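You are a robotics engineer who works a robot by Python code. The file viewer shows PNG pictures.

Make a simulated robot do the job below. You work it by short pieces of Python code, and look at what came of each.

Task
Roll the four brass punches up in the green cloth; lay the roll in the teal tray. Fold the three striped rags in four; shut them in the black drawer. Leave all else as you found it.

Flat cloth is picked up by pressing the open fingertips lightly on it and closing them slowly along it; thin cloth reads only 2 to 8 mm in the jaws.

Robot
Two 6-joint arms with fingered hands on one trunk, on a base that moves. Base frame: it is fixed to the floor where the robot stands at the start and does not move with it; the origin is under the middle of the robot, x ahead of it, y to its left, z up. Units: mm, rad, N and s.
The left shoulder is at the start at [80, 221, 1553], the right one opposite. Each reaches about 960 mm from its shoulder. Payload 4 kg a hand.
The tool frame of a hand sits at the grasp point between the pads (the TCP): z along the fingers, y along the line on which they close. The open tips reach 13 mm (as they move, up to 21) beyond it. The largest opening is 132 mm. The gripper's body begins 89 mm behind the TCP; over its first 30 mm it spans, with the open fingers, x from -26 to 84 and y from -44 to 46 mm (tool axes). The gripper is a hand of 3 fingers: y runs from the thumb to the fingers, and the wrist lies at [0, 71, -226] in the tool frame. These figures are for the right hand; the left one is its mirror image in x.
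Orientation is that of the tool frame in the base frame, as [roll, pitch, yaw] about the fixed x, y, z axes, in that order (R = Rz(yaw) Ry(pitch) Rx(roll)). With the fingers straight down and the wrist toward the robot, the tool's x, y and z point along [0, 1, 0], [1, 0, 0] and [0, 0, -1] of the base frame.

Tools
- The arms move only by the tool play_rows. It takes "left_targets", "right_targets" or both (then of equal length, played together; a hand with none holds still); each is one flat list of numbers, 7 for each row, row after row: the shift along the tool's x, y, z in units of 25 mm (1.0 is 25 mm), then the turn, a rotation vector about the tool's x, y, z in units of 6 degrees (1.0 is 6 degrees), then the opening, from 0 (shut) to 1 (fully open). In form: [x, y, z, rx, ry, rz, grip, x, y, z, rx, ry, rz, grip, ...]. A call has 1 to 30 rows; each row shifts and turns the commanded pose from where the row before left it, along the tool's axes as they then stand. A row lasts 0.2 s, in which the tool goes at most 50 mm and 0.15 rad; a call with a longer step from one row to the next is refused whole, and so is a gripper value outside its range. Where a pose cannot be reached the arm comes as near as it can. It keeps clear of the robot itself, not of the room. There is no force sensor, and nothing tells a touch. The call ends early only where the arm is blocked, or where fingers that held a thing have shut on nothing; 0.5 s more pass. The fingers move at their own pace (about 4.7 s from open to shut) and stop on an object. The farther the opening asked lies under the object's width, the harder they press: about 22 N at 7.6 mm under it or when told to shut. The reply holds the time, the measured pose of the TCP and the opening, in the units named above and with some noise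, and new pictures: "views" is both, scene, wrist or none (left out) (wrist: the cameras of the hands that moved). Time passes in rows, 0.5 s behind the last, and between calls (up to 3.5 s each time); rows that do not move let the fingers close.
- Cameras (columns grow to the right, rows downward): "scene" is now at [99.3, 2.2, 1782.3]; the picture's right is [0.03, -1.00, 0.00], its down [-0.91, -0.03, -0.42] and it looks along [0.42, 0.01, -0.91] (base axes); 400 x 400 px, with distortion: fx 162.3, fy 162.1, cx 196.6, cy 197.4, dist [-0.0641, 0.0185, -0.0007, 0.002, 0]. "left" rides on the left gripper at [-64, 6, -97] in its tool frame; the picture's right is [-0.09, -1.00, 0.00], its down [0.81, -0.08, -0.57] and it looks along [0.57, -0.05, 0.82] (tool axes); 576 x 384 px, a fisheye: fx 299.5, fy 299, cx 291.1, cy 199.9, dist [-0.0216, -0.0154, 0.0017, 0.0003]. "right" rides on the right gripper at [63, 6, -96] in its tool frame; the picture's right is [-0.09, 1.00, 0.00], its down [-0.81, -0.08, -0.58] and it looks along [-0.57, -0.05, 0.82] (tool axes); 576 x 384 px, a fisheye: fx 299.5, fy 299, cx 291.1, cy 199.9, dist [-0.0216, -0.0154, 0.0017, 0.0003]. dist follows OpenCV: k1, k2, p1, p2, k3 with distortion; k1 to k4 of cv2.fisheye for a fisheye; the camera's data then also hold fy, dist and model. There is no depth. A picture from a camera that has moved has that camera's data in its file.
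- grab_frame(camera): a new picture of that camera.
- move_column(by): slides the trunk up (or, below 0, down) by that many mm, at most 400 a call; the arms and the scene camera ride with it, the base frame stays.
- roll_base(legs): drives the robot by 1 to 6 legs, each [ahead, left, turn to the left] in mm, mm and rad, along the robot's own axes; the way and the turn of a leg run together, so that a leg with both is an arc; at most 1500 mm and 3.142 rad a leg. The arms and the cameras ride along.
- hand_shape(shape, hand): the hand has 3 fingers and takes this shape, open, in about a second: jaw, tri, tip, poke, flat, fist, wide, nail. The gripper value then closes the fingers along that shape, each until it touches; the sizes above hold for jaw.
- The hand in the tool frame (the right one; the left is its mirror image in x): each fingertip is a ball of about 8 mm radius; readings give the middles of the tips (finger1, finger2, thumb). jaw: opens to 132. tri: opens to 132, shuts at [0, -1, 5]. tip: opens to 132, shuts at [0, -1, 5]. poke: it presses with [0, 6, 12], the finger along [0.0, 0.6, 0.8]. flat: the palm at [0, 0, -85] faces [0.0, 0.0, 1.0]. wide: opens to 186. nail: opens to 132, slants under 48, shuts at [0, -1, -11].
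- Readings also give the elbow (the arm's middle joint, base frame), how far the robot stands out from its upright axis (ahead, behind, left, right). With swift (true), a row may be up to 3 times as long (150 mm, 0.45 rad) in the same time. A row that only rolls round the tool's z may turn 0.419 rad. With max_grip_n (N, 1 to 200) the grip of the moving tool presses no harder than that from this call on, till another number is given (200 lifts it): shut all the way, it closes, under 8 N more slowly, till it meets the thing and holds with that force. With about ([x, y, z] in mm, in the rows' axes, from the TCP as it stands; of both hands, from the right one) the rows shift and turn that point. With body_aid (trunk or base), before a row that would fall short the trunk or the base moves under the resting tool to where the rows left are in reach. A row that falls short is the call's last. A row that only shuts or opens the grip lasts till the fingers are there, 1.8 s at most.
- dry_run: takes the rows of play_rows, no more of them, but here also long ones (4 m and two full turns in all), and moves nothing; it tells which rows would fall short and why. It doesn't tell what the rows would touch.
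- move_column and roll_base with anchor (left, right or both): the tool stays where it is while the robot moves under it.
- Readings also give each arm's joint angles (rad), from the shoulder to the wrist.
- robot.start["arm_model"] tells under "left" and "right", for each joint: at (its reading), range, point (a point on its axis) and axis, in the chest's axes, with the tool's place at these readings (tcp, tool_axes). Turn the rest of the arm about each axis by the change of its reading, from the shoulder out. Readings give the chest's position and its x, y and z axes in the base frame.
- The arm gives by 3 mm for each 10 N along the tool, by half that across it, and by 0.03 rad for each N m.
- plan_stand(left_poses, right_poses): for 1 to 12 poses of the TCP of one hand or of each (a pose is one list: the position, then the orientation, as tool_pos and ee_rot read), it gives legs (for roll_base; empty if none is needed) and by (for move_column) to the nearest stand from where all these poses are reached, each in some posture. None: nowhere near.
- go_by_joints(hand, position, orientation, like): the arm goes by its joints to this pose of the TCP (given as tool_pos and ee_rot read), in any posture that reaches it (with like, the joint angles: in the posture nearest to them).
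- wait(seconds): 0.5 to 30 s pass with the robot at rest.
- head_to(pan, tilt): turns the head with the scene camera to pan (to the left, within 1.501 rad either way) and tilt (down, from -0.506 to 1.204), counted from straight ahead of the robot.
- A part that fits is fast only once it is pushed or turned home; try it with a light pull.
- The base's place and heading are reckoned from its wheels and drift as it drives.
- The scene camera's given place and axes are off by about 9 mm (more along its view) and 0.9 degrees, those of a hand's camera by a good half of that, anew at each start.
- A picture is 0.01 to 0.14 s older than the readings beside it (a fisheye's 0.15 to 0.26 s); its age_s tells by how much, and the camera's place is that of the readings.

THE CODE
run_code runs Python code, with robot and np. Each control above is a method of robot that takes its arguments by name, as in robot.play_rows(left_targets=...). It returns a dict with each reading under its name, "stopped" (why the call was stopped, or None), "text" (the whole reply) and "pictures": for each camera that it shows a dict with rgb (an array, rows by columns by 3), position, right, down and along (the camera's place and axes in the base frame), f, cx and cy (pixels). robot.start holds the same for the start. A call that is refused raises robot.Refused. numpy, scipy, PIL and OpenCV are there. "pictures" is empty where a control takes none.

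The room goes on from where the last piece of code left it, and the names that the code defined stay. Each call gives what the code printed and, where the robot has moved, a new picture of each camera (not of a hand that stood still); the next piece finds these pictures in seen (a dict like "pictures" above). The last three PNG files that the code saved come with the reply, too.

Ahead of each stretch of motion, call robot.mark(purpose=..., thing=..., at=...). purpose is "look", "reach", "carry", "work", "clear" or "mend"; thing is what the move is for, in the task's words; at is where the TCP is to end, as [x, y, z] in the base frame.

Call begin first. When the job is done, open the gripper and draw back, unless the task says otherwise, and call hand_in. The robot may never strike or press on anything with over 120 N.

Request:
begin()

```text
The code runs in /workdir/runs/start0.
time: 0.0
left_tool_pos: [425.3, 245.7, 827.9]
left_ee_rot: [-3.14, 0.0, 1.571]
left_finger_gap: 131.8
left_shape: jaw
left_fingertips: [[-12.3, 73.9, 4.9], [11.7, 74.3, 5.1], [0.4, -74.8, 3.8]]
left_joint angles: [0.059, 0.162, 0.0, 1.117, -0.042, -1.974, -0.061]
left_elbow: [178.0, 227.0, 1189.0]
right_tool_pos: [395.6, -127.8, 828.2]
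right_ee_rot: [-3.142, 0.0, 1.571]
right_finger_gap: 131.8
right_shape: jaw
right_fingertips: [[12.1, 74.7, 5.5], [-12.0, 73.8, 5.3], [0.0, -75.6, 3.7]]
right_joint angles: [-0.237, 0.103, 0.0, 1.192, 0.164, -1.974, 0.248]
right_elbow: [154.0, -203.0, 1184.0]
trunk travel left (down, up): [-806.0, 34.0]
robot x, y, heading: [1.9, -2.1, 0.0]
stands out: [550.0, 290.0, 300.0, 310.0]
chest position: [3.2, 0.5, 1553.2]
chest axes: [[1.0, 0.0, -0.0021], [0.0, 1.0, -0.0003], [0.0021, 0.0003, 1.0]]
head pan, tilt: [0.028, 1.14]
at 0 s; pictures: scene, right, left
```

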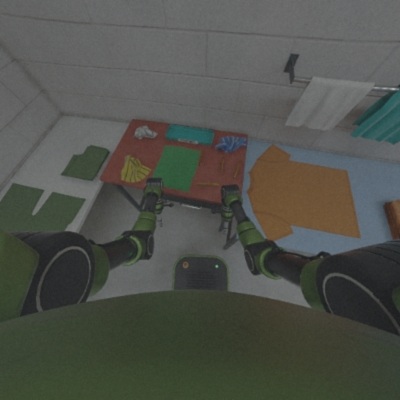

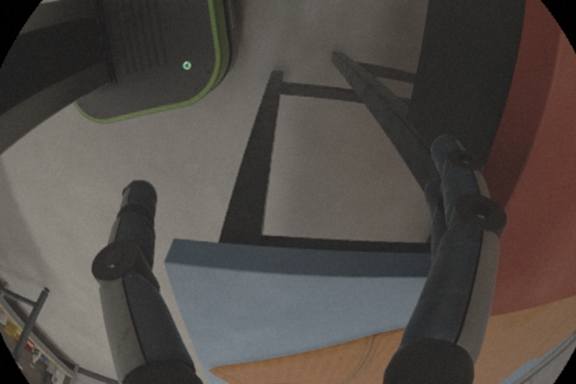

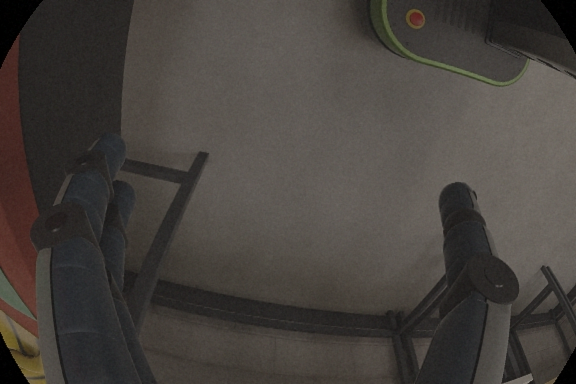

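```python
from PIL import Image
import json
print(robot.start.keys())
print(robot.start['text'])
print(robot.start['arm_model'])
p=robot.start['pictures']['scene']
print({k:v for k,v in p.items() if k!='rgb'})
im=Image.fromarray(p['rgb']).crop((80,90,280,250)).resize((1200,960),Image.BICUBIC)
im=Image.fromarray(np.clip(np.array(im)*1.8,0,255).astype('uint8'))
im.save('a.png')
print([m for m in dir(robot) if not m.startswith('_')])
```

```text
dict_keys(['stopped', 'text', 'time', 'left_tool_pos', 'left_ee_rot', 'left_finger_gap', 'left_shape', 'left_fingertips', 'left_joint angles', 'left_elbow', 'right_tool_pos', 'right_ee_rot', 'right_finger_gap', 'right_shape', 'right_fingertips', 'right_joint angles', 'right_elbow', 'trunk travel left (down, up)', 'robot x, y, heading', 'stands out', 'chest position', 'chest axes', 'head pan, tilt', 'pictures', 'arm_model'])
time: 0.0
left_tool_pos: [425.3, 245.7, 827.9]
left_ee_rot: [-3.14, 0.0, 1.571]
left_finger_gap: 131.8
left_shape: jaw
left_fingertips: [[-12.3, 73.9, 4.9], [11.7, 74.3, 5.1], [0.4, -74.8, 3.8]]
left_joint angles: [0.059, 0.162, 0.0, 1.117, -0.042, -1.974, -0.061]
left_elbow: [178.0, 227.0, 1189.0]
right_tool_pos: [395.6, -127.8, 828.2]
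right_ee_rot: [-3.142, 0.0, 1.571]
right_finger_gap: 131.8
right_shape: jaw
right_fingertips: [[12.1, 74.7, 5.5], [-12.0, 73.8, 5.3], [0.0, -75.6, 3.7]]
right_joint angles: [-0.237, 0.103, 0.0, 1.192, 0.164, -1.974, 0.248]
right_elbow: [154.0, -203.0, 1184.0]
trunk travel left (down, up): [-806.0, 34.0]
robot x, y, heading: [1.9, -2.1, 0.0]
stands out: [550.0, 290.0, 300.0, 310.0]
chest position: [3.2, 0.5, 1553.2]
chest axes: [[1.0, 0.0, -0.0021], [0.0, 1.0, -0.0003], [0.0021, 0.0003, 1.0]]
head pan, tilt: [0.028, 1.14]
{'left': {'at': [0.05952, 0.16266, 0.0, 1.11614, -0.04136, -1.97467, -0.06161], 'range': [[-1.8675, 1.8675], [-1.15192, 2.16421], [0.0, 0.0], [0.03491, 2.56563], [-2.86234, 2.86234], [-2.00713, 2.00713], [-3.00197, 3.00197]], 'point': [[76.6, 220.4, 104.0], [76.8, 220.4, 0.4], [95.2, 221.5, -110.6], [175.6, 226.4, -363.3], [269.4, 232.0, -431.0], [491.9, 245.2, -497.5], [447.1, 245.2, -551.2]], 'axis': [[-0.0021, -0.0003, 1.0], [0.0595, -0.9982, -0.0001], [0.0, 0.0, 0.0], [0.0595, -0.9982, -0.0001], [-0.9566, -0.057, 0.2859], [0.0476, -0.9981, -0.0398], [0.6403, 0.0, 0.7681]], 'slides': [False, False, False, False, False, False, False], 'tcp': [421.9, 245.3, -723.3], 'tool_axes': [[-0.0003, 1.0, 0.0003], [1.0, 0.0003, 0.0032], [0.0032, 0.0003, -1.0]]}, 'right': {'at': [-0.23702, 0.1035, 0.0, 1.19189, 0.16441, -1.97309, 0.24801], 'range': [[-1.8675, 1.8675], [-1.15192, 2.16421], [0.0, 0.0], [0.03491, 2.56563], [-2.86234, 2.86234], [-2.00713, 2.00713], [-3.00197, 3.00197]], 'point': [[76.6, -221.2, 103.8], [76.8, -221.2, 0.2], [88.3, -218.5, -111.6], [151.9, -203.2, -368.7], [244.4, -180.8, -434.8], [462.1, -128.3, -497.5], [417.3, -128.2, -551.3]], 'axis': [[0.0021, 0.0003, -1.0], [0.2349, -0.972, 0.0002], [0.0, 0.0, 0.0], [0.2349, -0.972, 0.0002], [0.9359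, 0.2261, -0.27], [0.1887, -0.9693, -0.1574], [-0.6401, 0.0002, -0.7683]], 'slides': [False, False, False, False, False, False, False], 'tcp': [392.2, -128.2, -723.4], 'tool_axes': [[-0.0001, 1.0, 0.0003], [1.0, 0.0001, 0.0035], [0.0035, 0.0003, -1.0]]}}
{'position': array([  99.3,    2.2, 1782.3]), 'right': array([ 2.790e-02, -9.996e-01,  2.000e-04]), 'down': array([-0.9089, -0.0254, -0.4162]), 'along': array([ 0.4161,  0.0114, -0.9093]), 'f': 162.3, 'cx': 196.6, 'cy': 197.4, 'fy': 162.1, 'dist': array([-0.0641,  0.0185, -0.0007,  0.002 ,  0.    ]), 'model': 'radial', 'age_s': 0.037}
['Refused', 'start']
at 0 s; pictures: a.png
```

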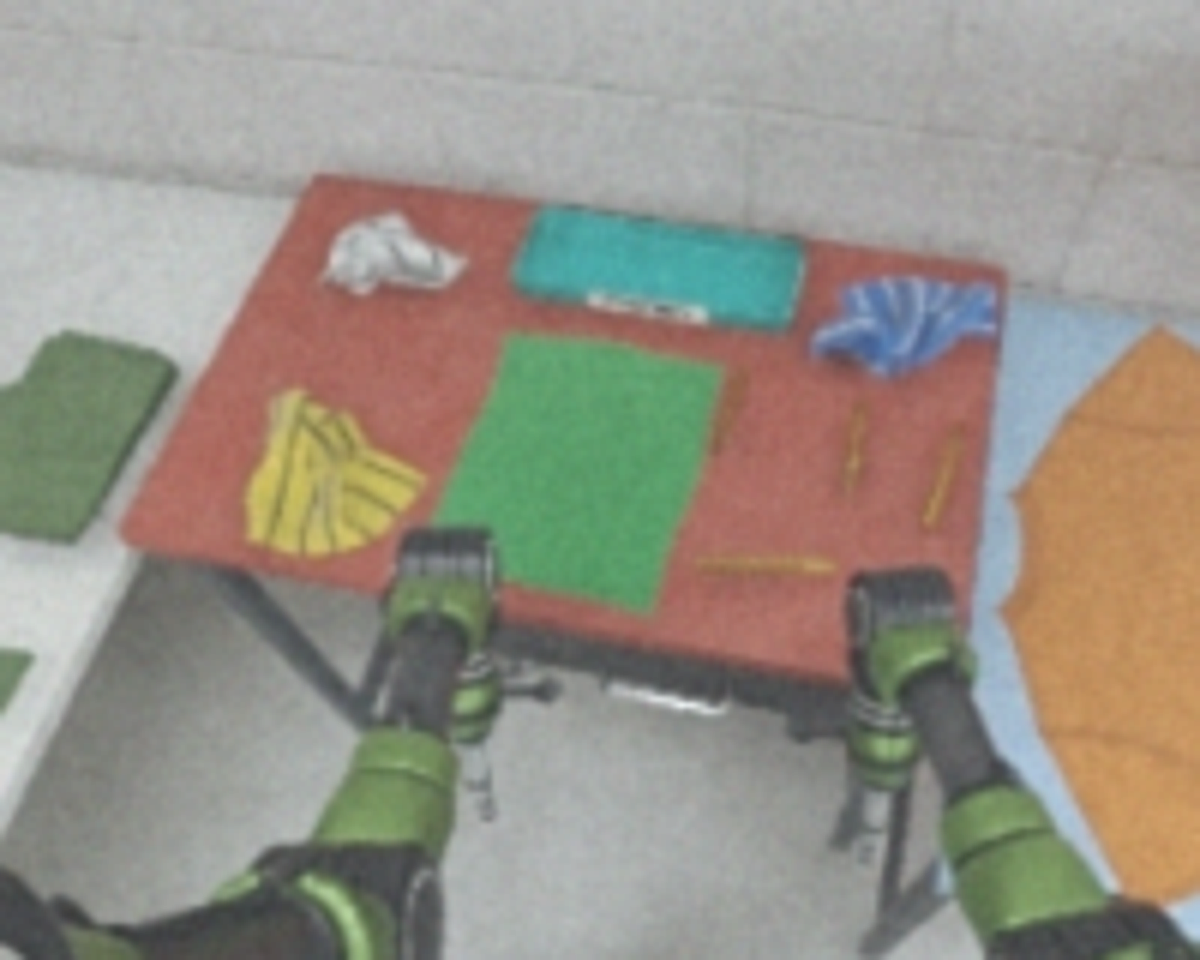

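```python
import cv2
from scipy.spatial.transform import Rotation as Rot
def grab(cam,n=1):
    ps=[robot.grab_frame(camera=cam)['pictures'][cam] for i in range(n)]
    p=dict(ps[-1]); p['rgb']=np.mean([q['rgb'].astype(float) for q in ps],axis=0)
    return p
def show(p,name,box=None,s=3,g=1.6,grid=None):
    a=np.clip(np.asarray(p['rgb'],float)*g,0,255).astype('uint8')
    if box is None: box=(0,0,a.shape[1],a.shape[0])
    im=Image.fromarray(a).crop(box).resize((int((box[2]-box[0])*s),int((box[3]-box[1])*s)),Image.BICUBIC)
    im.save(name); return im
r=robot.grab_frame(camera='scene'); print(r['text'])
S0=grab('scene',12)
show(S0,'a.png',(80,100,280,250),6,1.9)
show(S0,'b.png',None,3,1.9)
```

```text
taken
at 0 s; pictures: a.png, b.png
```

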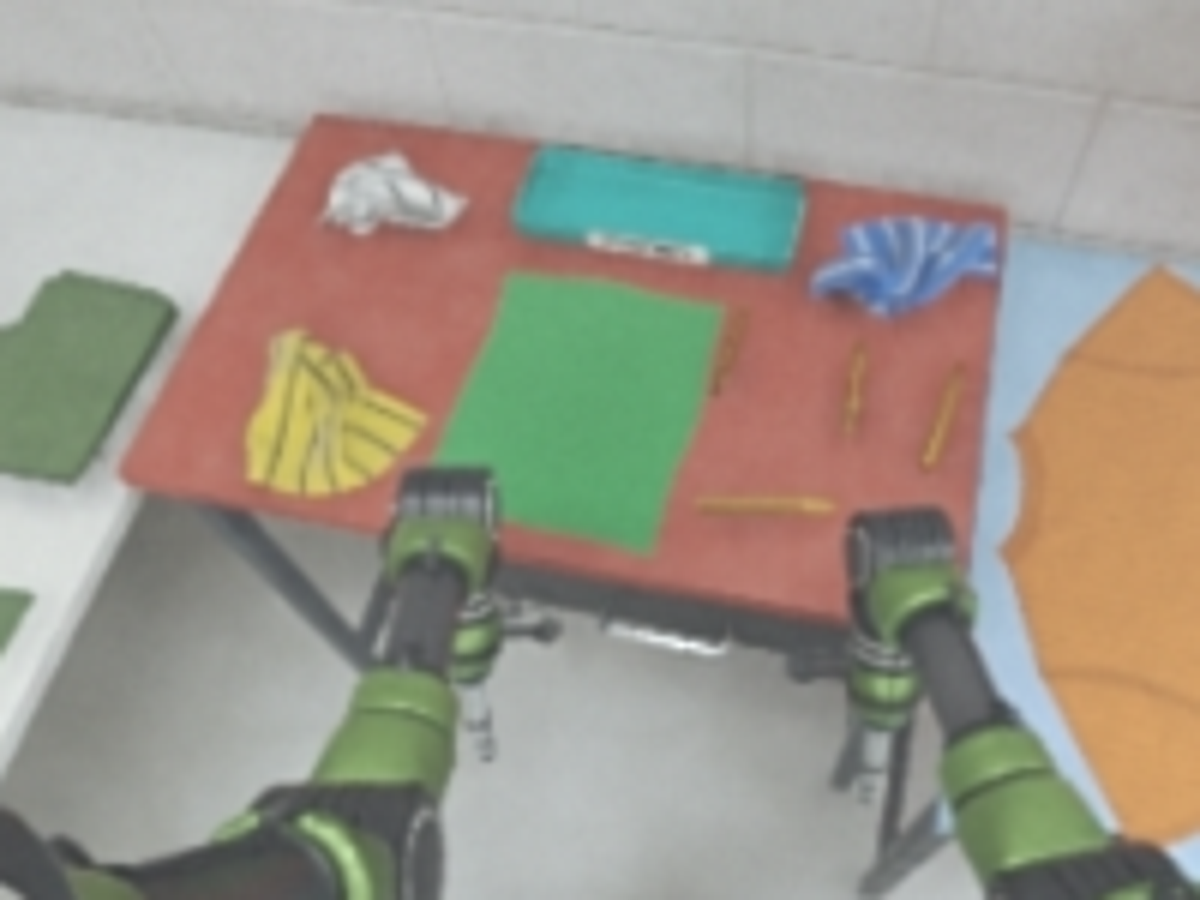

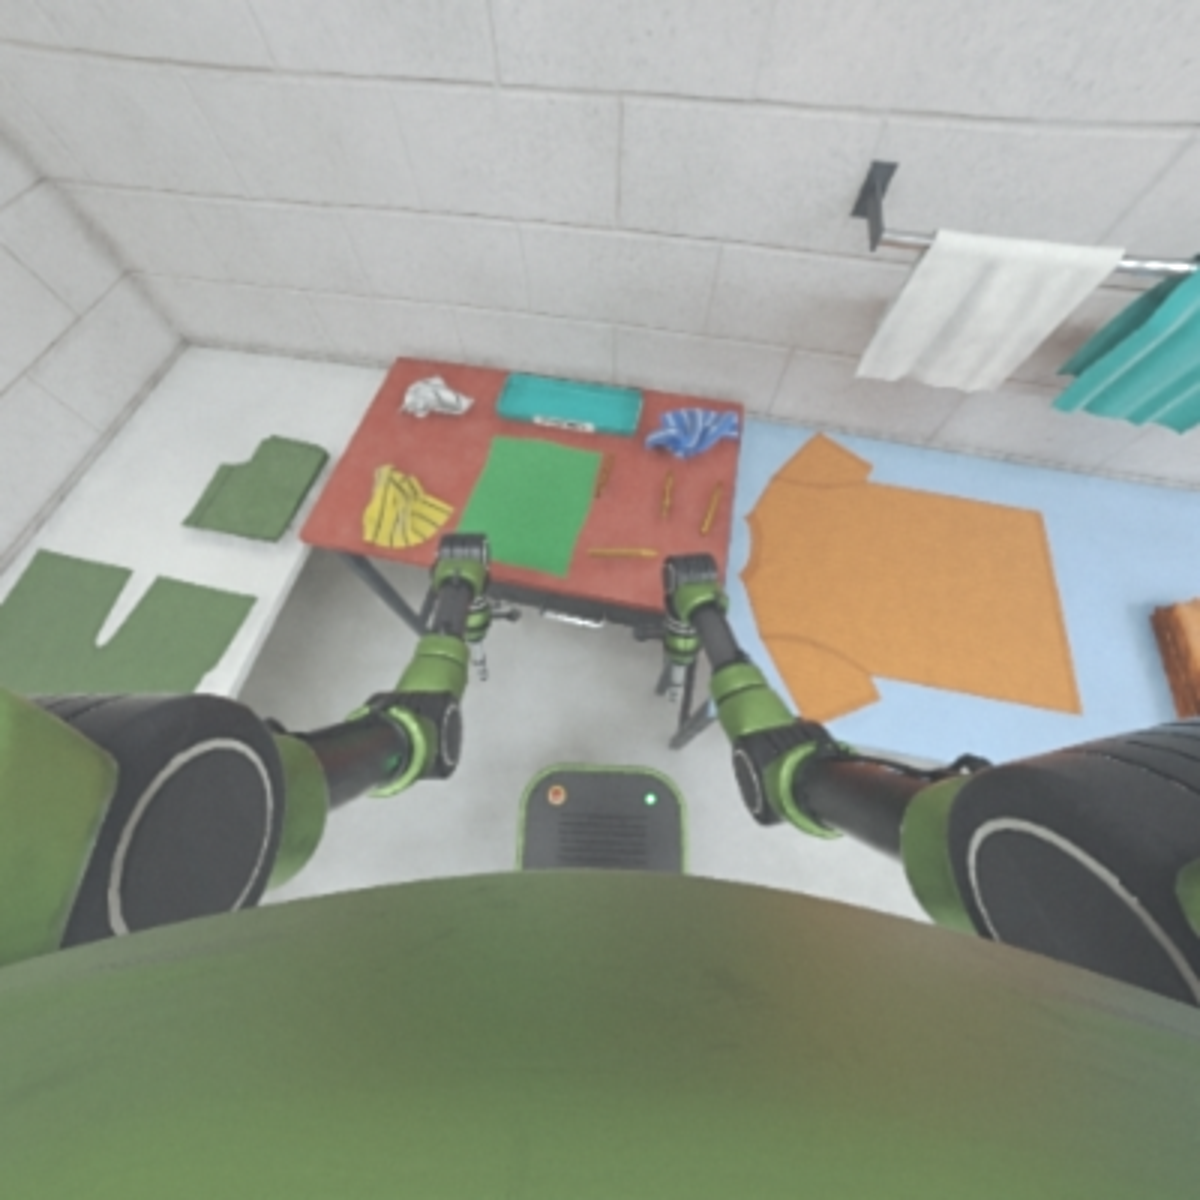

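```python
def ray(p,uv):
    uv=np.array(uv,float).reshape(-1,1,2)
    K=np.array([[p['f'],0,p['cx']],[0,p.get('fy',p['f']),p['cy']],[0,0,1.]])
    if p['model']=='radial':
        n=cv2.undistortPointsIter(uv,K,np.array(p['dist'],float),None,None,(3,100,1e-9)).reshape(-1,2)
        d=np.c_[n,np.ones(len(n))]
    else:
        x=(uv[:,0,0]-K[0,2])/K[0,0]; y=(uv[:,0,1]-K[1,2])/K[1,1]
        td=np.hypot(x,y); t=td.copy(); k=p['dist']
        for i in range(20):
            f=t*(1+k[0]*t**2+k[1]*t**4+k[2]*t**6+k[3]*t**8)-td
            t-=f/(1+3*k[0]*t**2+5*k[1]*t**4+7*k[2]*t**6+9*k[3]*t**8)
        s=np.sin(t)/np.maximum(td,1e-9)
        d=np.c_[x*s,y*s,np.cos(t)]
    M=np.array([p['right'],p['down'],p['along']])
    d=d@M; return d/np.linalg.norm(d,axis=1,keepdims=True)
def proj(p,P):
    P=np.array(P,float).reshape(-1,3)
    M=np.array([p['right'],p['down'],p['along']])
    c=(P-p['position'])@M.T; k=p['dist']
    if p['model']=='radial':
        x=c[:,0]/c[:,2]; y=c[:,1]/c[:,2]; r2=x*x+y*y
        f=1+k[0]*r2+k[1]*r2**2+k[4]*r2**3
        xd=x*f+2*k[2]*x*y+k[3]*(r2+2*x*x); yd=y*f+k[2]*(r2+2*y*y)+2*k[3]*x*y
    else:
        r=np.hypot(c[:,0],c[:,1]); t=np.arctan2(r,c[:,2])
        td=t*(1+k[0]*t**2+k[1]*t**4+k[2]*t**6+k[3]*t**8)
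        xd=c[:,0]/np.maximum(r,1e-9)*td; yd=c[:,1]/np.maximum(r,1e-9)*td
    return np.c_[xd*p['f']+p['cx'],yd*p.get('fy',p['f'])+p['cy']]
def onz(p,uv,z):
    d=ray(p,uv); o=np.array(p['position']); return o+d*((z-o[2])/d[:,2])[:,None]
def tri(obs):
    A=np.zeros((3,3));b=np.zeros(3);L=[]
    for p,uv in obs:
        d=ray(p,uv)[0];o=np.array(p['position']);Q=np.eye(3)-np.outer(d,d);A+=Q;b+=Q@o;L.append((Q,o))
    X=np.linalg.solve(A,b); return X,[round(float(np.linalg.norm(Q@(X-o))),1) for Q,o in L]
np.set_printoptions(precision=1,suppress=True,linewidth=160)
R0=grab('right',6);L0=grab('left',6)
show(R0,'a.png',None,2,1.8);show(L0,'b.png',None,2,2.2)
print({k:v for k,v in R0.items() if k!='rgb'})
def sp(u,v): return (80+(u+.5)/6-.5,100+(v+.5)/6-.5)
for z in (750,800,850,900):
    print(z,onz(S0,[sp(120,470),sp(318,115),sp(1005,208),sp(845,620)],z).round(0).tolist())
print(tri([(S0,(713/3,712/3)),(R0,(167,262))]))
```

```text
{'position': array([402.6, -64.1, 923.7]), 'right': array([ 1. , -0.1, -0. ]), 'down': array([-0.1, -0.8,  0.6]), 'along': array([-0.1, -0.6, -0.8]), 'f': 299.5, 'cx': 291.1, 'cy': 199.9, 'fy': 299.0, 'dist': array([-0., -0.,  0.,  0.]), 'model': 'fisheye', 'age_s': 0.239}
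750 [[714.0, 757.0, 750.0], [1358.0, 632.0, 750.0], [1185.0, -404.0, 750.0], [534.0, -150.0, 750.0]]
800 [[684.0, 721.0, 800.0], [1297.0, 602.0, 800.0], [1132.0, -384.0, 800.0], [513.0, -143.0, 800.0]]
850 [[654.0, 684.0, 850.0], [1236.0, 571.0, 850.0], [1080.0, -365.0, 850.0], [492.0, -135.0, 850.0]]
900 [[624.0, 648.0, 900.0], [1175.0, 541.0, 900.0], [1027.0, -345.0, 900.0], [471.0, -128.0, 900.0]]
(array([ 289.4, -238.2,  768. ]), [11.7, 11.7])
at 0 s; pictures: a.png, b.png
```

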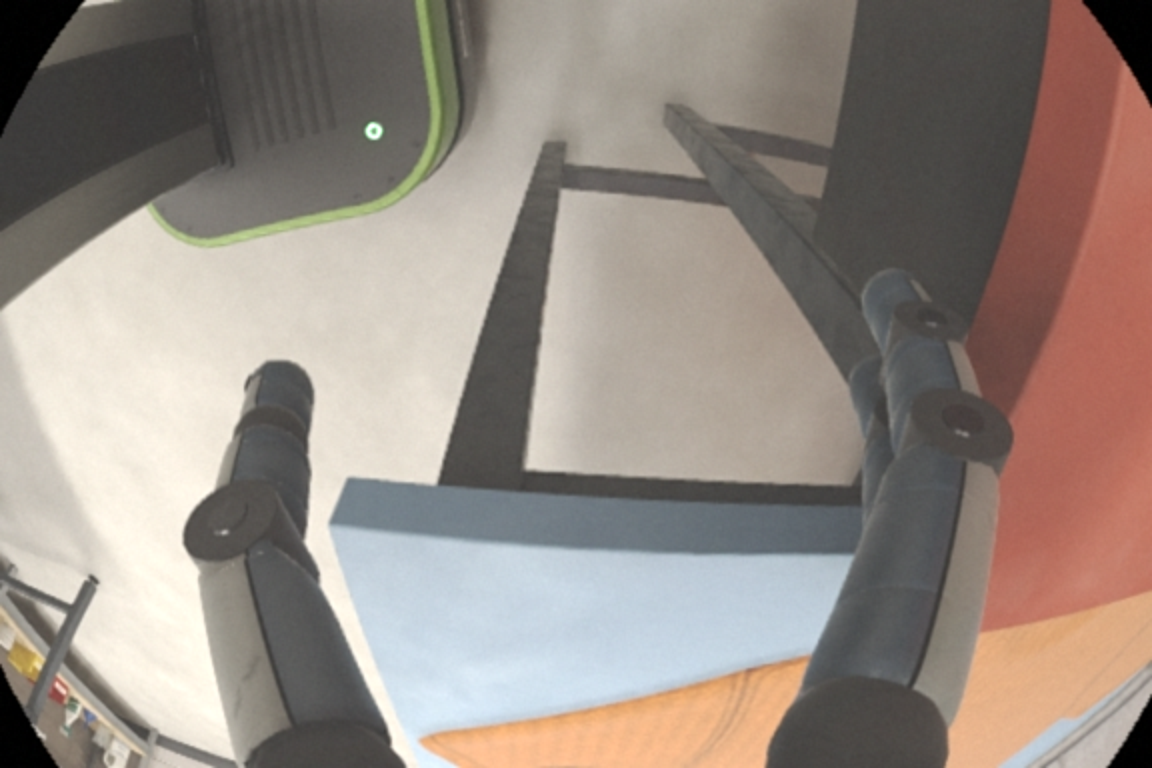

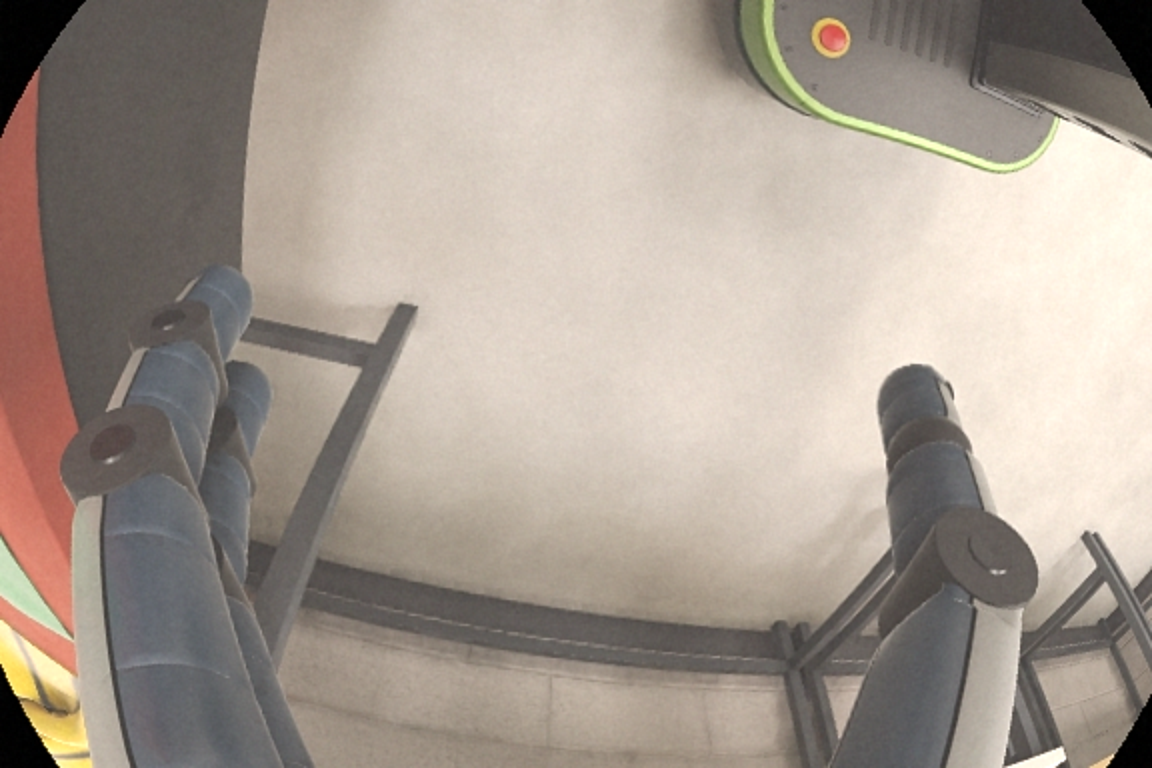

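```python
def hp(u,v,s=2): return ((u+.5)/s-.5,(v+.5)/s-.5)
for z in (800,825,840,850,860,875):
    A=onz(S0,[sp(125,478),sp(370,523),sp(510,550),sp(845,616)],z)
    a=A[0,:2];d=A[-1,:2]-a;d/=np.linalg.norm(d);n=np.array([d[1],-d[0]])
    B=onz(R0,[hp(1118,65),hp(1100,150),hp(1078,220),hp(1040,330)],z)
    C=onz(L0,[hp(0,400),hp(30,520),hp(70,610)],z)
    print(z,((A[:,:2]-a)@n).round(0),((B[:,:2]-a)@n).round(0),((C[:,:2]-a)@n).round(0), B[0])
show(R0,'a.png',(430,0,576,384),3,2.2);show(L0,'b.png',(0,0,146,384),3,2.6)
```

```text
800 [ 0. -3. -2.  0.] [-15. -13. -12. -12.] [-64. -82. -94.] [549.8 -52.6 800. ]
825 [ 0. -3. -2.  0.] [3. 4. 5. 5.] [-33. -48. -58.] [520.1 -54.9 825. ]
840 [ 0. -3. -2.  0.] [13. 14. 16. 15.] [-15. -27. -36.] [502.2 -56.3 840. ]
850 [ 0. -2. -2.  0.] [20. 21. 22. 22.] [ -2. -13. -21.] [490.3 -57.2 850. ]
860 [ 0. -2. -2.  0.] [27. 28. 29. 29.] [10.  0. -6.] [478.4 -58.2 860. ]
875 [ 0. -2. -2.  0.] [38. 39. 39. 39.] [28. 21. 16.] [460.6 -59.6 875. ]
at 0 s; pictures: a.png, b.png
```

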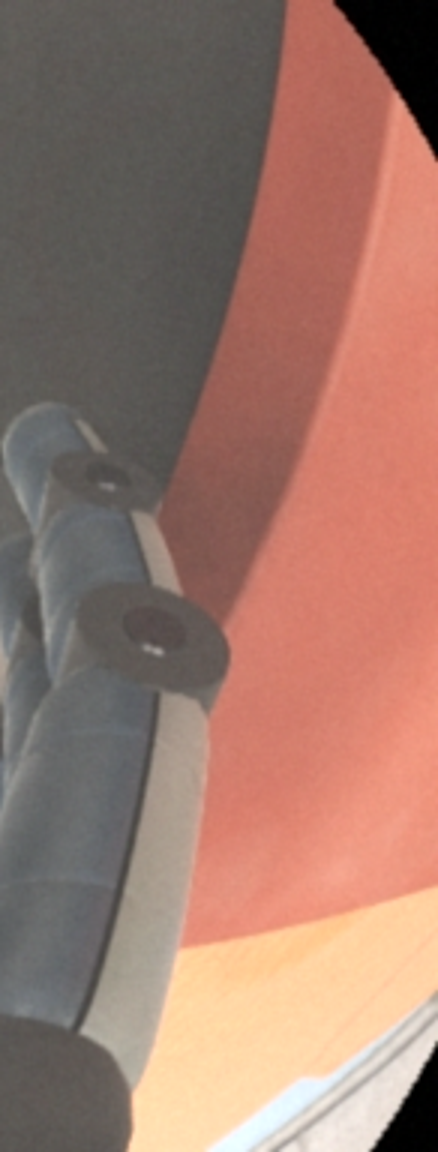

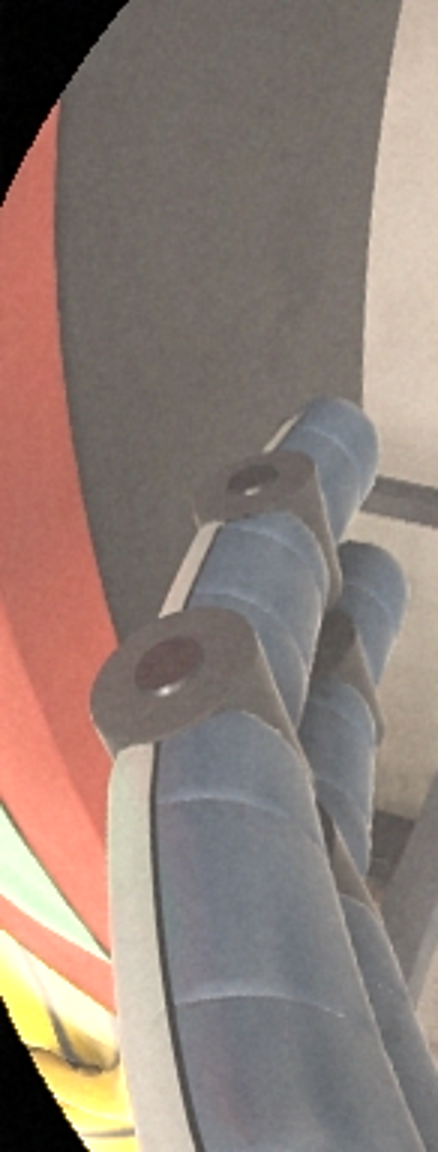

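```python
for z in (800,810,820,830):
    A=onz(S0,[sp(125,478),sp(845,616)],z)
    a=A[0,:2];d=A[-1,:2]-a;d/=np.linalg.norm(d);n=np.array([d[1],-d[0]])
    B=onz(R0,[hp(1118,65),hp(1100,150),hp(1078,220),hp(1040,330)],z)
    C=onz(L0,[hp(0,600,3),hp(45,720,3),hp(95,830,3)],z)
    print(z,((B[:,:2]-a)@n).round(0),((C[:,:2]-a)@n).round(0), B[0],C[1], np.degrees(np.arctan2(*(C[1]-B[0])[:2])))
from PIL import ImageDraw
def top(p,z,xr,yr,s=1.0,g=1.6,name='a.png',step=50,F=None,marks=None):
    # picture: up = +x, left = +y ; F: optional 2D frame (origin, angle)
    H=int((xr[1]-xr[0])*s);W=int((yr[1]-yr[0])*s)
    X,Y=np.meshgrid(xr[1]-(np.arange(H)+.5)/s,yr[1]-(np.arange(W)+.5)/s,indexing='ij')
    P=np.c_[X.ravel(),Y.ravel(),np.full(X.size,z)]
    if F is not None: P=F(P)
    uv=proj(p,P).reshape(H,W,2).astype('float32')
    a=cv2.remap(np.asarray(p['rgb'],'float32'),uv[...,0],uv[...,1],cv2.INTER_CUBIC)
    im=Image.fromarray(np.clip(a*g,0,255).astype('uint8'))
    if step:
        d=ImageDraw.Draw(im,'RGBA')
        for x in range(int(np.ceil(xr[0]/step)*step),int(xr[1])+1,step):
            v=(xr[1]-x)*s; d.line([(0,v),(W,v)],fill=(255,255,255,55)); d.text((2,v-11),str(x),fill=(255,255,0,255))
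        for y in range(int(np.ceil(yr[0]/step)*step),int(yr[1])+1,step):
            u=(yr[1]-y)*s; d.line([(u,0),(u,H)],fill=(255,255,255,55)); d.text((u+2,2),str(y),fill=(255,255,0,255))
    if marks is not None:
        d=ImageDraw.Draw(im,'RGBA')
        for m in marks:
            u=(yr[1]-m[1])*s;v=(xr[1]-m[0])*s; d.ellipse([u-4,v-4,u+4,v+4],outline=(255,0,255,255),width=2)
    if name: im.save(name)
    return im
top(S0,815,(350,1350),(-500,850),0.95,1.9,step=100)
AM=robot.start['arm_model']
def rot(axis,a):
    x,y,z=axis;c=np.cos(a);s=np.sin(a);C=1-c
    return np.array([[c+x*x*C,x*y*C-z*s,x*z*C+y*s],[y*x*C+z*s,c+y*y*C,y*z*C-x*s],[z*x*C-y*s,z*y*C+x*s,c+z*z*C]])
for h in AM:
    m=AM[h]; m['A']=[np.array(a)/max(np.linalg.norm(a),1e-9) for a in m['axis']]; m['P']=np.array(m['point'])
    U,_,V=np.linalg.svd(np.array(m['tool_axes']).T); m['R0']=U@V
JI=[0,1,3,4,5,6]
def fk(h,q,full=False):
    m=AM[h];R=np.eye(3);t=np.zeros(3);ax=[];pt=[]
    for i in JI:
        ax.append(R@m['A'][i]);pt.append(R@m['P'][i]+t)
        Ri=rot(m['A'][i],q[i]-m['at'][i]); t=t+R@(m['P'][i]-Ri@m['P'][i]); R=R@Ri
    p=R@np.array(m['tcp'])+t; Rt=R@m['R0']
    return (p,Rt,np.array(ax),np.array(pt)) if full else (p,Rt)
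def ik(h,p,R,q0,it=40):
    q=np.array(q0,float);rg=np.array(AM[h]['range'])
    for k in range(it):
        pp,RR,ax,pt=fk(h,q,True)
        e=np.r_[p-pp,300*Rot.from_matrix(R@RR.T).as_rotvec()]
        if np.linalg.norm(e)<0.3: break
        J=np.r_[np.cross(ax,pp-pt).T,300*ax.T]
        dq=J.T@np.linalg.solve(J@J.T+25*np.eye(6),e)
        dq*=min(1,0.4/np.abs(dq).max())
        q[JI]+=dq;q=np.clip(q,rg[:,0],rg[:,1])
    return q,np.linalg.norm(e)
def Rdown(yaw,lean=0,ldir=0):
    # yaw (deg): heading of tool y; lean(deg): fingers tilt toward heading ldir
    a=np.radians(yaw);y=np.array([np.cos(a),np.sin(a),0]);z=np.array([0,0,-1.]);R=np.c_[np.cross(y,z),y,z]
    b=np.radians(ldir);return rot(np.array([np.sin(b),-np.cos(b),0]),np.radians(lean))@R
for dz in (-730,-600,-450,-300):
  for x in (300,450,600,750):
    s=''
    for yaw in range(-180,180,15):
        best=None
        for q0 in (AM['right']['at'],[0,.5,0,1,1.5,-1,0],[0,.5,0,1,-1.5,-1,0],[0,.5,0,1,0,-.5,2.5],[0,.5,0,1,0,-.5,-2.5]):
            q,e=ik('right',np.array([x,-120,dz]),Rdown(yaw),q0)
            if e<1: best=q;break
        s+='.' if best is None else '#'
    print(dz,x,s)
```

```text
800 [-15. -13. -12. -12.] [-64. -62. -63.] [549.8 -52.6 800. ] [668.4 336.5 800. ] 16.948150792727965
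810 [-8. -7. -5. -5.] [-51. -50. -51.] [537.9 -53.5 810. ] [649.3 324.1 810. ] 16.429332038694405
820 [-1.  0.  2.  2.] [-39. -38. -38.] [526.  -54.4 820. ] [630.2 311.7 820. ] 15.874969568555375
830 [6. 7. 9. 9.] [-27. -26. -26.] [514.1 -55.4 830. ] [611.  299.3 830. ] 15.281396570773401
-730 300 ########################
-730 450 #.######################
-730 600 ######..............####
-730 750 ........................
-600 300 #########..........#####
-600 450 #.#######.........######
-600 600 #.######################
-600 750 ###....................#
-450 300 ##.####..............###
-450 450 #.#####.............####
-450 600 #.######...........#####
-450 750 #######............#####
-300 300 ........................
-300 450 #.##...................#
-300 600 #.####...............###
-300 750 #.#######........#######
at 0 s; pictures: a.png
```

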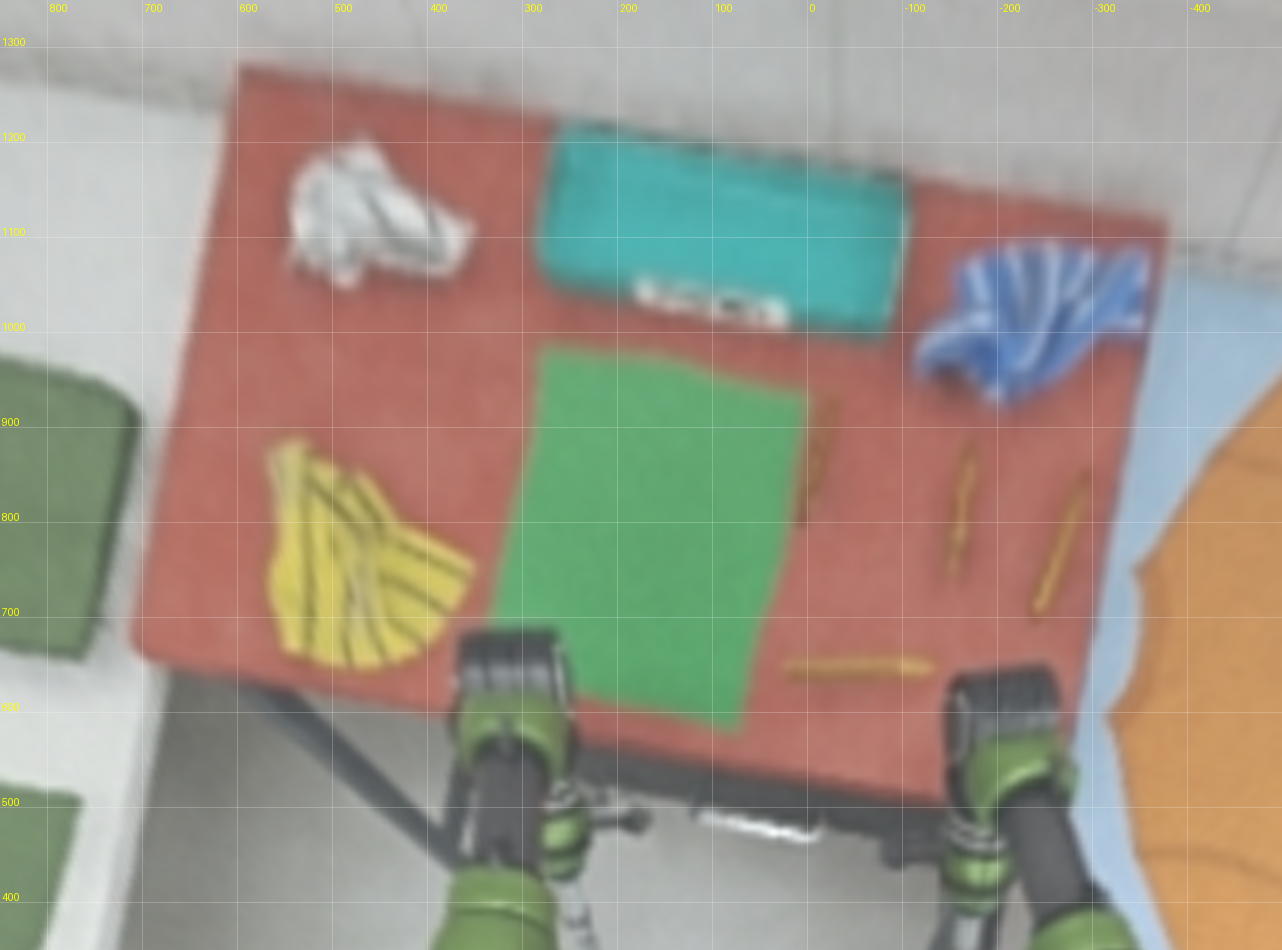

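```python
def rz(u,v): return (430+(u+.5)/3-.5,(v+.5)/3-.5)
for z in (780,800,820,840,860):
    A=onz(S0,[sp(125,478),sp(845,616)],z)
    a=A[0,:2];d=A[-1,:2]-a;d/=np.linalg.norm(d);n=np.array([d[1],-d[0]])
    B=onz(R0,[rz(288,5),rz(262,200),rz(168,500)],z)
    C=onz(L0,[hp(58,110,3),hp(57,300,3),hp(113,630,3)],z)
    print(z,((B[:,:2]-a)@n).round(0),((C[:,:2]-a)@n).round(0), B[[0,2],:2].round(0).tolist(),C[[0,2],:2].round(0).tolist())
print(L0['position'],R0['position'])
show(L0,'a.png',(0,120,100,384),4,2.6)
```

```text
780 [7. 6. 6.] [-24. -23. -23.] [[539.0, -39.0], [519.0, -150.0]] [[608.0, 171.0], [634.0, 313.0]]
800 [16. 15. 16.] [-8. -8. -8.] [[520.0, -42.0], [503.0, -138.0]] [[583.0, 172.0], [606.0, 295.0]]
820 [25. 24. 25.] [7. 8. 8.] [[501.0, -46.0], [487.0, -126.0]] [[559.0, 174.0], [577.0, 277.0]]
840 [34. 34. 34.] [23. 23. 23.] [[482.0, -49.0], [471.0, -114.0]] [[534.0, 176.0], [549.0, 259.0]]
860 [43. 43. 43.] [39. 39. 39.] [[463.0, -53.0], [454.0, -102.0]] [[510.0, 177.0], [521.0, 241.0]]
[430.7 182.4 924.3] [402.6 -64.1 923.7]
at 0 s; pictures: a.png
```

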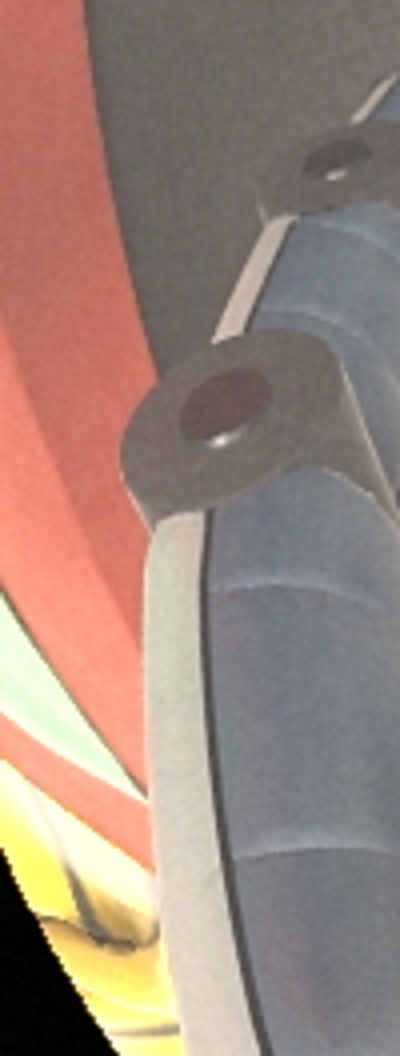

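```python
def s3(u,v): return ((u+.5)/3-.5,(v+.5)/3-.5)
print('blue leg foot',onz(S0,[s3(673,745)],0),'red leg right foot',onz(S0,[s3(660,693)],0),onz(R0,[hp(553,143),hp(672,105)],0),'left',onz(L0,[hp(408,305)],0))
print('base',onz(S0,[s3(600,765),s3(520,830),s3(688,830)],250))
print(tri([(S0,s3(651,799)),(R0,hp(374,131))]),tri([(S0,s3(556,795)),(L0,hp(832,37))]))
for yaw,lean in ((0,0),(0,20),(-45,0),(-90,0),(-135,0),(90,0),(135,0)):
  print('yaw',yaw,'lean',lean,' x=250..850')
  for dz in (-730,-680,-630,-580,-530,-480,-400):
    s=''
    for yy in (-350,-150,50):
      for x in range(250,851,50):
        ok=False
        for q0 in (AM['right']['at'],[0,.5,0,1,1,-1,1.5],[0,.5,0,1,-1,-1,-1.5]):
            q,e=ik('right',np.array([x,yy,dz]),Rdown(yaw,lean),q0,25)
            if e<1: ok=True;break
        s+='#' if ok else '.'
      s+='  '
    print('  ',dz,s)
```

```text
blue leg foot [[ 330.4 -282.9    0. ]] red leg right foot [[ 516.3 -241.9    0. ]] [[ 339.7 -227.4    0. ]
 [ 524.9 -179.8    0. ]] left [[692.5 653.5   0. ]]
base [[ 233.7  -21.6  250. ]
 [  46.4  204.4  250. ]
 [  60.1 -277.4  250. ]]
(array([ 142.7, -157.3,  224.5]), [18.2, 18.2]) (array([142.7, 117.1, 222. ]), [9.7, 9.7])
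yaw 0 lean 0  x=250..850
   -730 ######.......  ######.......  ####.........  
   -680 .....##......  ......#......  #####........  
   -630 .............  .............  .....#.......  
   -580 .............  .............  ......#......  
   -530 .............  .............  .......#.....  
   -480 .............  .............  .............  
   -400 .............  .............  .............  
yaw 0 lean 20  x=250..850
   -730 #######......  ########.....  ######.......  
   -680 ########.....  #########....  #######......  
   -630 #########....  #########....  ########.....  
   -580 #......###...  #......###...  ###.#####....  
   -530 .........#...  .........#...  .......##....  
   -480 ..........#..  ..........#..  .........#...  
   -400 .............  .............  .............  
yaw -45 lean 0  x=250..850
   -730 ######.......  ######.......  #####........  
   -680 .....##......  #######......  ######.......  
   -630 ......#......  #....###.....  #######......  
   -580 .............  .......##....  ########.....  
   -530 ........#....  ........#....  ########.....  
   -480 .............  .........#...  ##....###....  
   -400 .............  .............  ........#....  
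yaw -90 lean 0  x=250..850
   -730 #######......  #######......  #######......  
   -680 ########.....  ########.....  ########.....  
   -630 ..######.....  #########....  ########.....  
   -580 ....#####....  ##########...  #########....  
   -530 ......####...  ##########...  ##########...  
   -480 .......###...  ###########..  ##########...  
   -400 .........#...  .......####..  ##########...  
yaw -135 lean 0  x=250..850
   -730 ########.....  ########.....  ##.####......  
   -680 #########....  #########....  ##.#####.....  
   -630 #########....  ##########...  ##..#####....  
   -580 ##########...  ###########..  ##..######...  
   -530 ###########..  ###########..  #...######...  
   -480 ###########..  ############.  #...#######..  
   -400 ...#########.  ..##########.  #...#######..  
yaw 90 lean 0  x=250..850
   -730 #######......  #######......  #####........  
   -680 ########.....  ########.....  ..####.......  
   -630 #########....  #########....  ....###......  
   -580 ##########...  ..#######....  .....###.....  
   -530 ##########...  .....#####...  .......#.....  
   -480 ###########..  .......###...  ........#....  
   -400 .##########..  .........##..  .............  
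yaw 135 lean 0  x=250..850
   -730 ########.....  ########.....  ######.......  
   -680 #########....  #########....  #######......  
   -630 ##########...  ##########...  ########.....  
   -580 ###########..  ##########...  #########....  
   -530 ###########..  ###########..  .########....  
   -480 ###########..  ###########..  ...#######...  
   -400 ..##########.  ..##########.  .....#####...
at 0 s; pictures: none, as the robot has not moved
```

```python
ST=dict(robot.start)
def eul(e): return Rot.from_euler('xyz',e).as_matrix()
def meas(h): return np.array(ST[h+'_tool_pos'],float),eul(ST[h+'_ee_rot'])
G={'left':1.0,'right':1.0}
CMD={h:meas(h) for h in G}
def upd(r):
    for k,v in r.items(): ST[k]=v
    return r
def resync():
    for h in G: CMD[h]=meas(h)
def chest():
    return np.array(ST['chest position'],float),np.array(ST['chest axes'],float).T
def ikb(h,p,R,q0=None,dz=0):
    c,A=chest();c=c+[0,0,dz]
    return ik(h,A.T@(np.array(p)-c),A.T@R,ST[h+'_joint angles'] if q0 is None else q0)
def fkb(h,q):
    c,A=chest();p,R=fk(h,q);return c+A@p,A@R
def rows(h,poses):
    p,R=CMD[h];out=[]
    for (p2,R2,g) in poses:
        out+=list(R.T@(np.array(p2)-p)/25)+list(np.degrees(Rot.from_matrix(R.T@R2).as_rotvec())/6)+[float(np.clip(g,0,1))]
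        p,R=np.array(p2,float),R2
    return [float(x) for x in out]
def brief():
    for h in G:
        p,R=meas(h);c,Rc=CMD[h]
        print(h,p,'err',p-c,'rot %.1f'%np.degrees(Rot.from_matrix(R@Rc.T).magnitude()),'gap',ST[h+'_finger_gap'],'q',np.round(ST[h+'_joint angles'],2).tolist())
    print('t',ST['time'],'chest z',ST['chest position'][2],'stopped',ST['stopped'])
def lerp(a,b,t):
    return (np.array(a[0])*(1-t)+np.array(b[0])*t, a[1]@Rot.from_rotvec(Rot.from_matrix(a[1].T@b[1]).as_rotvec()*t).as_matrix(), a[2]*(1-t)+b[2]*t)
def timed(dense,v=42,w=0.125,ease=True):
    # dense: {hand:[poses]} of equal length -> rows at capped speed, with soft start and end
    N=len(next(iter(dense.values())));c=np.zeros(N-1)
    for h,P in dense.items():
        c=np.maximum(c,[max(np.linalg.norm(np.array(P[i+1][0])-P[i][0])/v,Rot.from_matrix(P[i][1].T@P[i+1][1]).magnitude()/w) for i in range(N-1)])
    s=np.r_[0,np.cumsum(c+1e-6)];T=s[-1]
    if ease and T>2:
        n=int(np.ceil(T+1));wt=np.ones(n);wt[0]=wt[-1]=.5
    else:
        n=max(1,int(np.ceil(T)));wt=np.ones(n)
    ts=np.cumsum(wt)/wt.sum()*T;out={h:[] for h in dense}
    for t in ts:
        i=min(np.searchsorted(s,t-1e-9)-1,N-2);i=max(i,0);f=np.clip((t-s[i])/(s[i+1]-s[i]),0,1)
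        for h,P in dense.items(): out[h].append(lerp(P[i],P[i+1],f))
    return out
def cur(h): return (CMD[h][0],CMD[h][1],G[h])
def line(way,v=42,w=0.125,ease=True,start=None,smooth=0):
    # way: {hand:[(p,R,g),...]}, equal numbers of waypoints
    dense={}
    for h,W in way.items():
        W=[cur(h) if start is None else start[h]]+list(W);D=[W[0]]
        for a,b in zip(W,W[1:]): D+=[lerp(a,b,t) for t in np.arange(1,21)/20]
        if smooth:
            P=np.array([d[0] for d in D]);Q=P.copy()
            for i in range(len(P)):
                k=min(smooth,i,len(P)-1-i);Q[i]=P[i-k:i+k+1].mean(0)
            D=[(q,d[1],d[2]) for q,d in zip(Q,D)]
        dense[h]=D
    return timed(dense,v,w,ease)
def cat(*plans):
    return {h:sum([pl[h] for pl in plans],[]) for h in plans[0]}
def last(pl): return {h:P[-1] for h,P in pl.items()}
def check(pl,verbose=True,dz=0):
    ok=True
    for h,P in pl.items():
        q=np.array(ST[h+'_joint angles']);rg=np.array(AM[h]['range']);mg=9;jump=0;bad=[]
        for i,(p,R,g) in enumerate(P):
            q2,e=ikb(h,p,R,q,dz);jump=max(jump,np.abs(q2-q).max());q=q2
            mg=min(mg,np.minimum(q-rg[:,0],rg[:,1]-q)[JI].min())
            if e>1.5: bad.append((i,round(e)))
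        ok&=not bad
        if verbose or bad: print('check',h,len(P),'rows margin %.2f jump %.2f'%(mg,jump),'bad',bad,'qend',np.round(q,2).tolist())
    return ok
def dry(pl):
    r=robot.dry_run(**{h+'_targets':rows(h,P[:30]) for h,P in pl.items()});print(r['text'])
def play(pl,views='none',quiet=False,**kw):
    n=len(next(iter(pl.values())));k=int(np.ceil(n/30));cuts=np.linspace(0,n,k+1).round().astype(int)
    for a,b in zip(cuts,cuts[1:]):
        r=upd(robot.play_rows(**{h+'_targets':rows(h,P[a:b]) for h,P in pl.items()},views=views,**kw))
        for h,P in pl.items(): CMD[h]=(np.array(P[b-1][0],float),P[b-1][1]);G[h]=P[b-1][2]
        if r['stopped']:
            print('STOPPED',r['text']);brief();resync();return False
    if not quiet: brief()
    return True
goal={'right':(np.array([370,-290,1080.]),Rdown(90)),'left':(np.array([340,250,1090.]),Rdown(-90))}
dense={}
for h,sg in (('right',1),('left',-1)):
    q0=np.array(ST[h+'_joint angles']);q=q0
    p0=CMD[h][0]
    W=[(p0+[-35,0,90],Rdown(35*sg,18),1),(np.array([365,goal[h][0][1]*.7+p0[1]*.3,1010]),Rdown(70*sg,18),1),(goal[h][0],Rdown(90*sg,10),1)]
    dense[h]=W
pl=line(dense,smooth=8);check(pl);dry(pl)
```

```text
check right 15 rows margin 0.00 jump 0.22 bad [(1, 3), (2, 9), (3, 10), (4, 8), (6, 3), (7, 3)] qend [-0.01, -0.29, 0.0, 2.33, -0.72, -1.79, -1.76]
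check left 15 rows margin 0.01 jump 0.17 bad [] qend [-0.19, -0.36, 0.0, 2.41, -0.77, -1.91, -1.64]
right hand would fall short: row 3, 4, 7, 8 (row 3: joint 5 at its end (1 is at the shoulder); short by 17.0 mm and 0.105 rad; another posture of the arm reaches the last pose; with body_aid the robot looks for a place from which the rows are in reach)
left fingertips at the last pose, as now bent (base frame): [[328.0, 176.0, 1084.0], [351.0, 176.0, 1088.0], [339.0, 325.0, 1087.0]]
right fingertips at the last pose, as now bent (base frame): [[358.0, -216.0, 1073.0], [382.0, -216.0, 1078.0], [370.0, -365.0, 1077.0]]
at 0 s; pictures: scene
```

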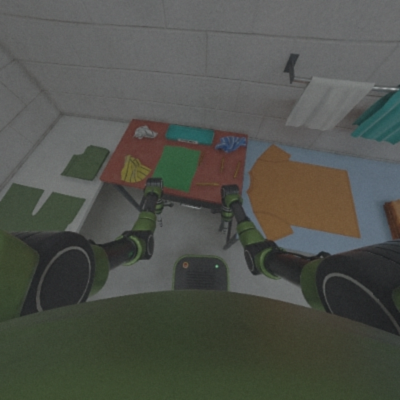

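```python
def jpath(goals,v=42,w=0.125):
    # goals: {hand:[(q,g),...]}
    dense={}
    for h,W in goals.items():
        q0,e=ikb(h,*CMD[h]);W=[(q0,G[h])]+list(W);Q=[];Gs=[]
        for a,b in zip(W,W[1:]):
            for t in np.arange(1,21)/20: Q.append(np.array(a[0])*(1-t)+np.array(b[0])*t);Gs.append(a[1]*(1-t)+b[1]*t)
        Q=np.array([q0]+Q);Q2=Q.copy()
        for i in range(len(Q)):
            k=min(6,i,len(Q)-1-i);Q2[i]=Q[i-k:i+k+1].mean(0)
        dense[h]=[cur(h)]+[(*fkb(h,q),g) for q,g in zip(Q2[1:],Gs)]
    return timed(dense,v,w)
qr,e1=ikb('right',[370,-290,1040],Rdown(90,12),[0,-.29,0,2.3,-.7,-1.7,-1.7])
ql,e2=ikb('left',[340,260,1040],Rdown(-90,12),[-.19,-.36,0,2.3,-.7,-1.7,-1.6])
print(qr.round(2).tolist(),e1,ql.round(2).tolist(),e2)
qr1,e=ikb('right',[365,-150,920],Rdown(20,28));print(e,qr1.round(2).tolist())
pl=jpath({'right':[(qr1,1),(qr,1)],'left':[((np.array(ST['left_joint angles'])+ql)/2,1),(ql,1)]});check(pl);dry(pl)
for h in pl:
    for p,R,g in pl[h]: print(h,p,p+R@[0,82,5])
```

```text
[-0.01, -0.35, 0.0, 2.24, -0.7, -1.66, -1.64] 0.0067152611629144555 [-0.15, -0.43, 0.0, 2.3, -0.73, -1.73, -1.52] 0.015642175646420724
0.0008166999705401224 [-0.38, -0.33, 0.0, 1.91, -0.14, -1.82, 0.07]
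check right 18 rows margin 0.05 jump 0.16 bad [] qend [-0.01, -0.35, 0.0, 2.24, -0.7, -1.66, -1.64]
check left 18 rows margin 0.04 jump 0.11 bad [] qend [-0.15, -0.43, 0.0, 2.3, -0.73, -1.73, -1.52]
every row is in reach
left fingertips at the last pose, as now bent (base frame): [[328.0, 185.0, 1033.0], [351.0, 185.0, 1038.0], [339.0, 334.0, 1037.0]]
right fingertips at the last pose, as now bent (base frame): [[358.0, -216.0, 1033.0], [382.0, -216.0, 1038.0], [370.0, -365.0, 1036.0]]
right [ 393.8 -129.   830.1] [ 475.9 -127.   828. ]
right [ 390.1 -131.5  835.9] [ 472.  -125.5  839.4]
right [ 386.1 -134.3  844.7] [ 467.2 -124.2  853.8]
right [ 381.9 -137.3  856.4] [ 461.5 -123.2  870.9]
right [ 377.3 -140.7  871.2] [ 454.9 -122.4  891.1]
right [ 374.3 -144.4  889. ] [ 449.1 -121.5  913.8]
right [ 376.3 -149.1  908.6] [ 447.1 -119.3  937.8]
right [ 381.5 -154.6  927.4] [ 447.1 -116.8  959.4]
right [ 387.4 -161.2  943.4] [ 447.1 -115.3  976.3]
right [ 392.7 -169.4  956.7] [ 446.  -115.8  988.9]
right [ 396.7 -179.5  968.1] [ 443.3 -118.9  998.1]
right [ 398.4 -191.6  979.1] [ 437.9 -124.8 1005.8]
right [ 397.8 -205.7  989.8] [ 430.2 -133.6 1012.2]
right [ 395.2 -221.7 1000.5] [ 420.4 -145.3 1017.5]
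right [ 390.4 -239.4 1011.2] [ 408.5 -160.1 1022.3]
right [ 383.7 -258.7 1022.3] [ 394.8 -177.5 1027. ]
right [ 375.  -279.3 1033.9] [ 379.4 -197.3 1032.2]
right [ 370. -290. 1040.] [ 371.  -208.  1035.1]
left [426.7 244.3 830.7] [508.7 239.9 827.8]
left [428.5 241.6 837.6] [509.5 228.1 839. ]
left [428.8 238.9 846.3] [507.6 216.3 851.6]
left [427.5 236.5 856.8] [502.9 205.  865.3]
left [424.7 234.5 868.8] [495.5 194.3 880. ]
left [420.3 233.  882.5] [485.5 184.7 895.4]
left [414.4 232.3 897.6] [473.1 176.4 911.4]
left [407.8 232.4 912.6] [459.8 170.3 926.5]
left [401.3 233.3 926.3] [447.1 166.3 939.5]
left [395.  234.6 938.9] [435.1 163.9 951.2]
left [388.8 236.3 951. ] [423.5 162.7 961.9]
left [382.1 238.6 963.6] [411.5 162.4 972.7]
left [375.1 241.3 976.5] [399.1 163.1 983.7]
left [367.7 244.6 990. ] [386.4 164.7 994.8]
left [ 360.1  248.4 1003.8] [ 373.5  167.4 1006.1]
left [ 352.2  252.7 1018. ] [ 360.5  171.  1017.6]
left [ 344.1  257.5 1032.6] [ 347.5  175.4 1029.2]
left [ 340.  260. 1040.] [ 341.   178.  1035.1]
at 0 s; pictures: scene
```

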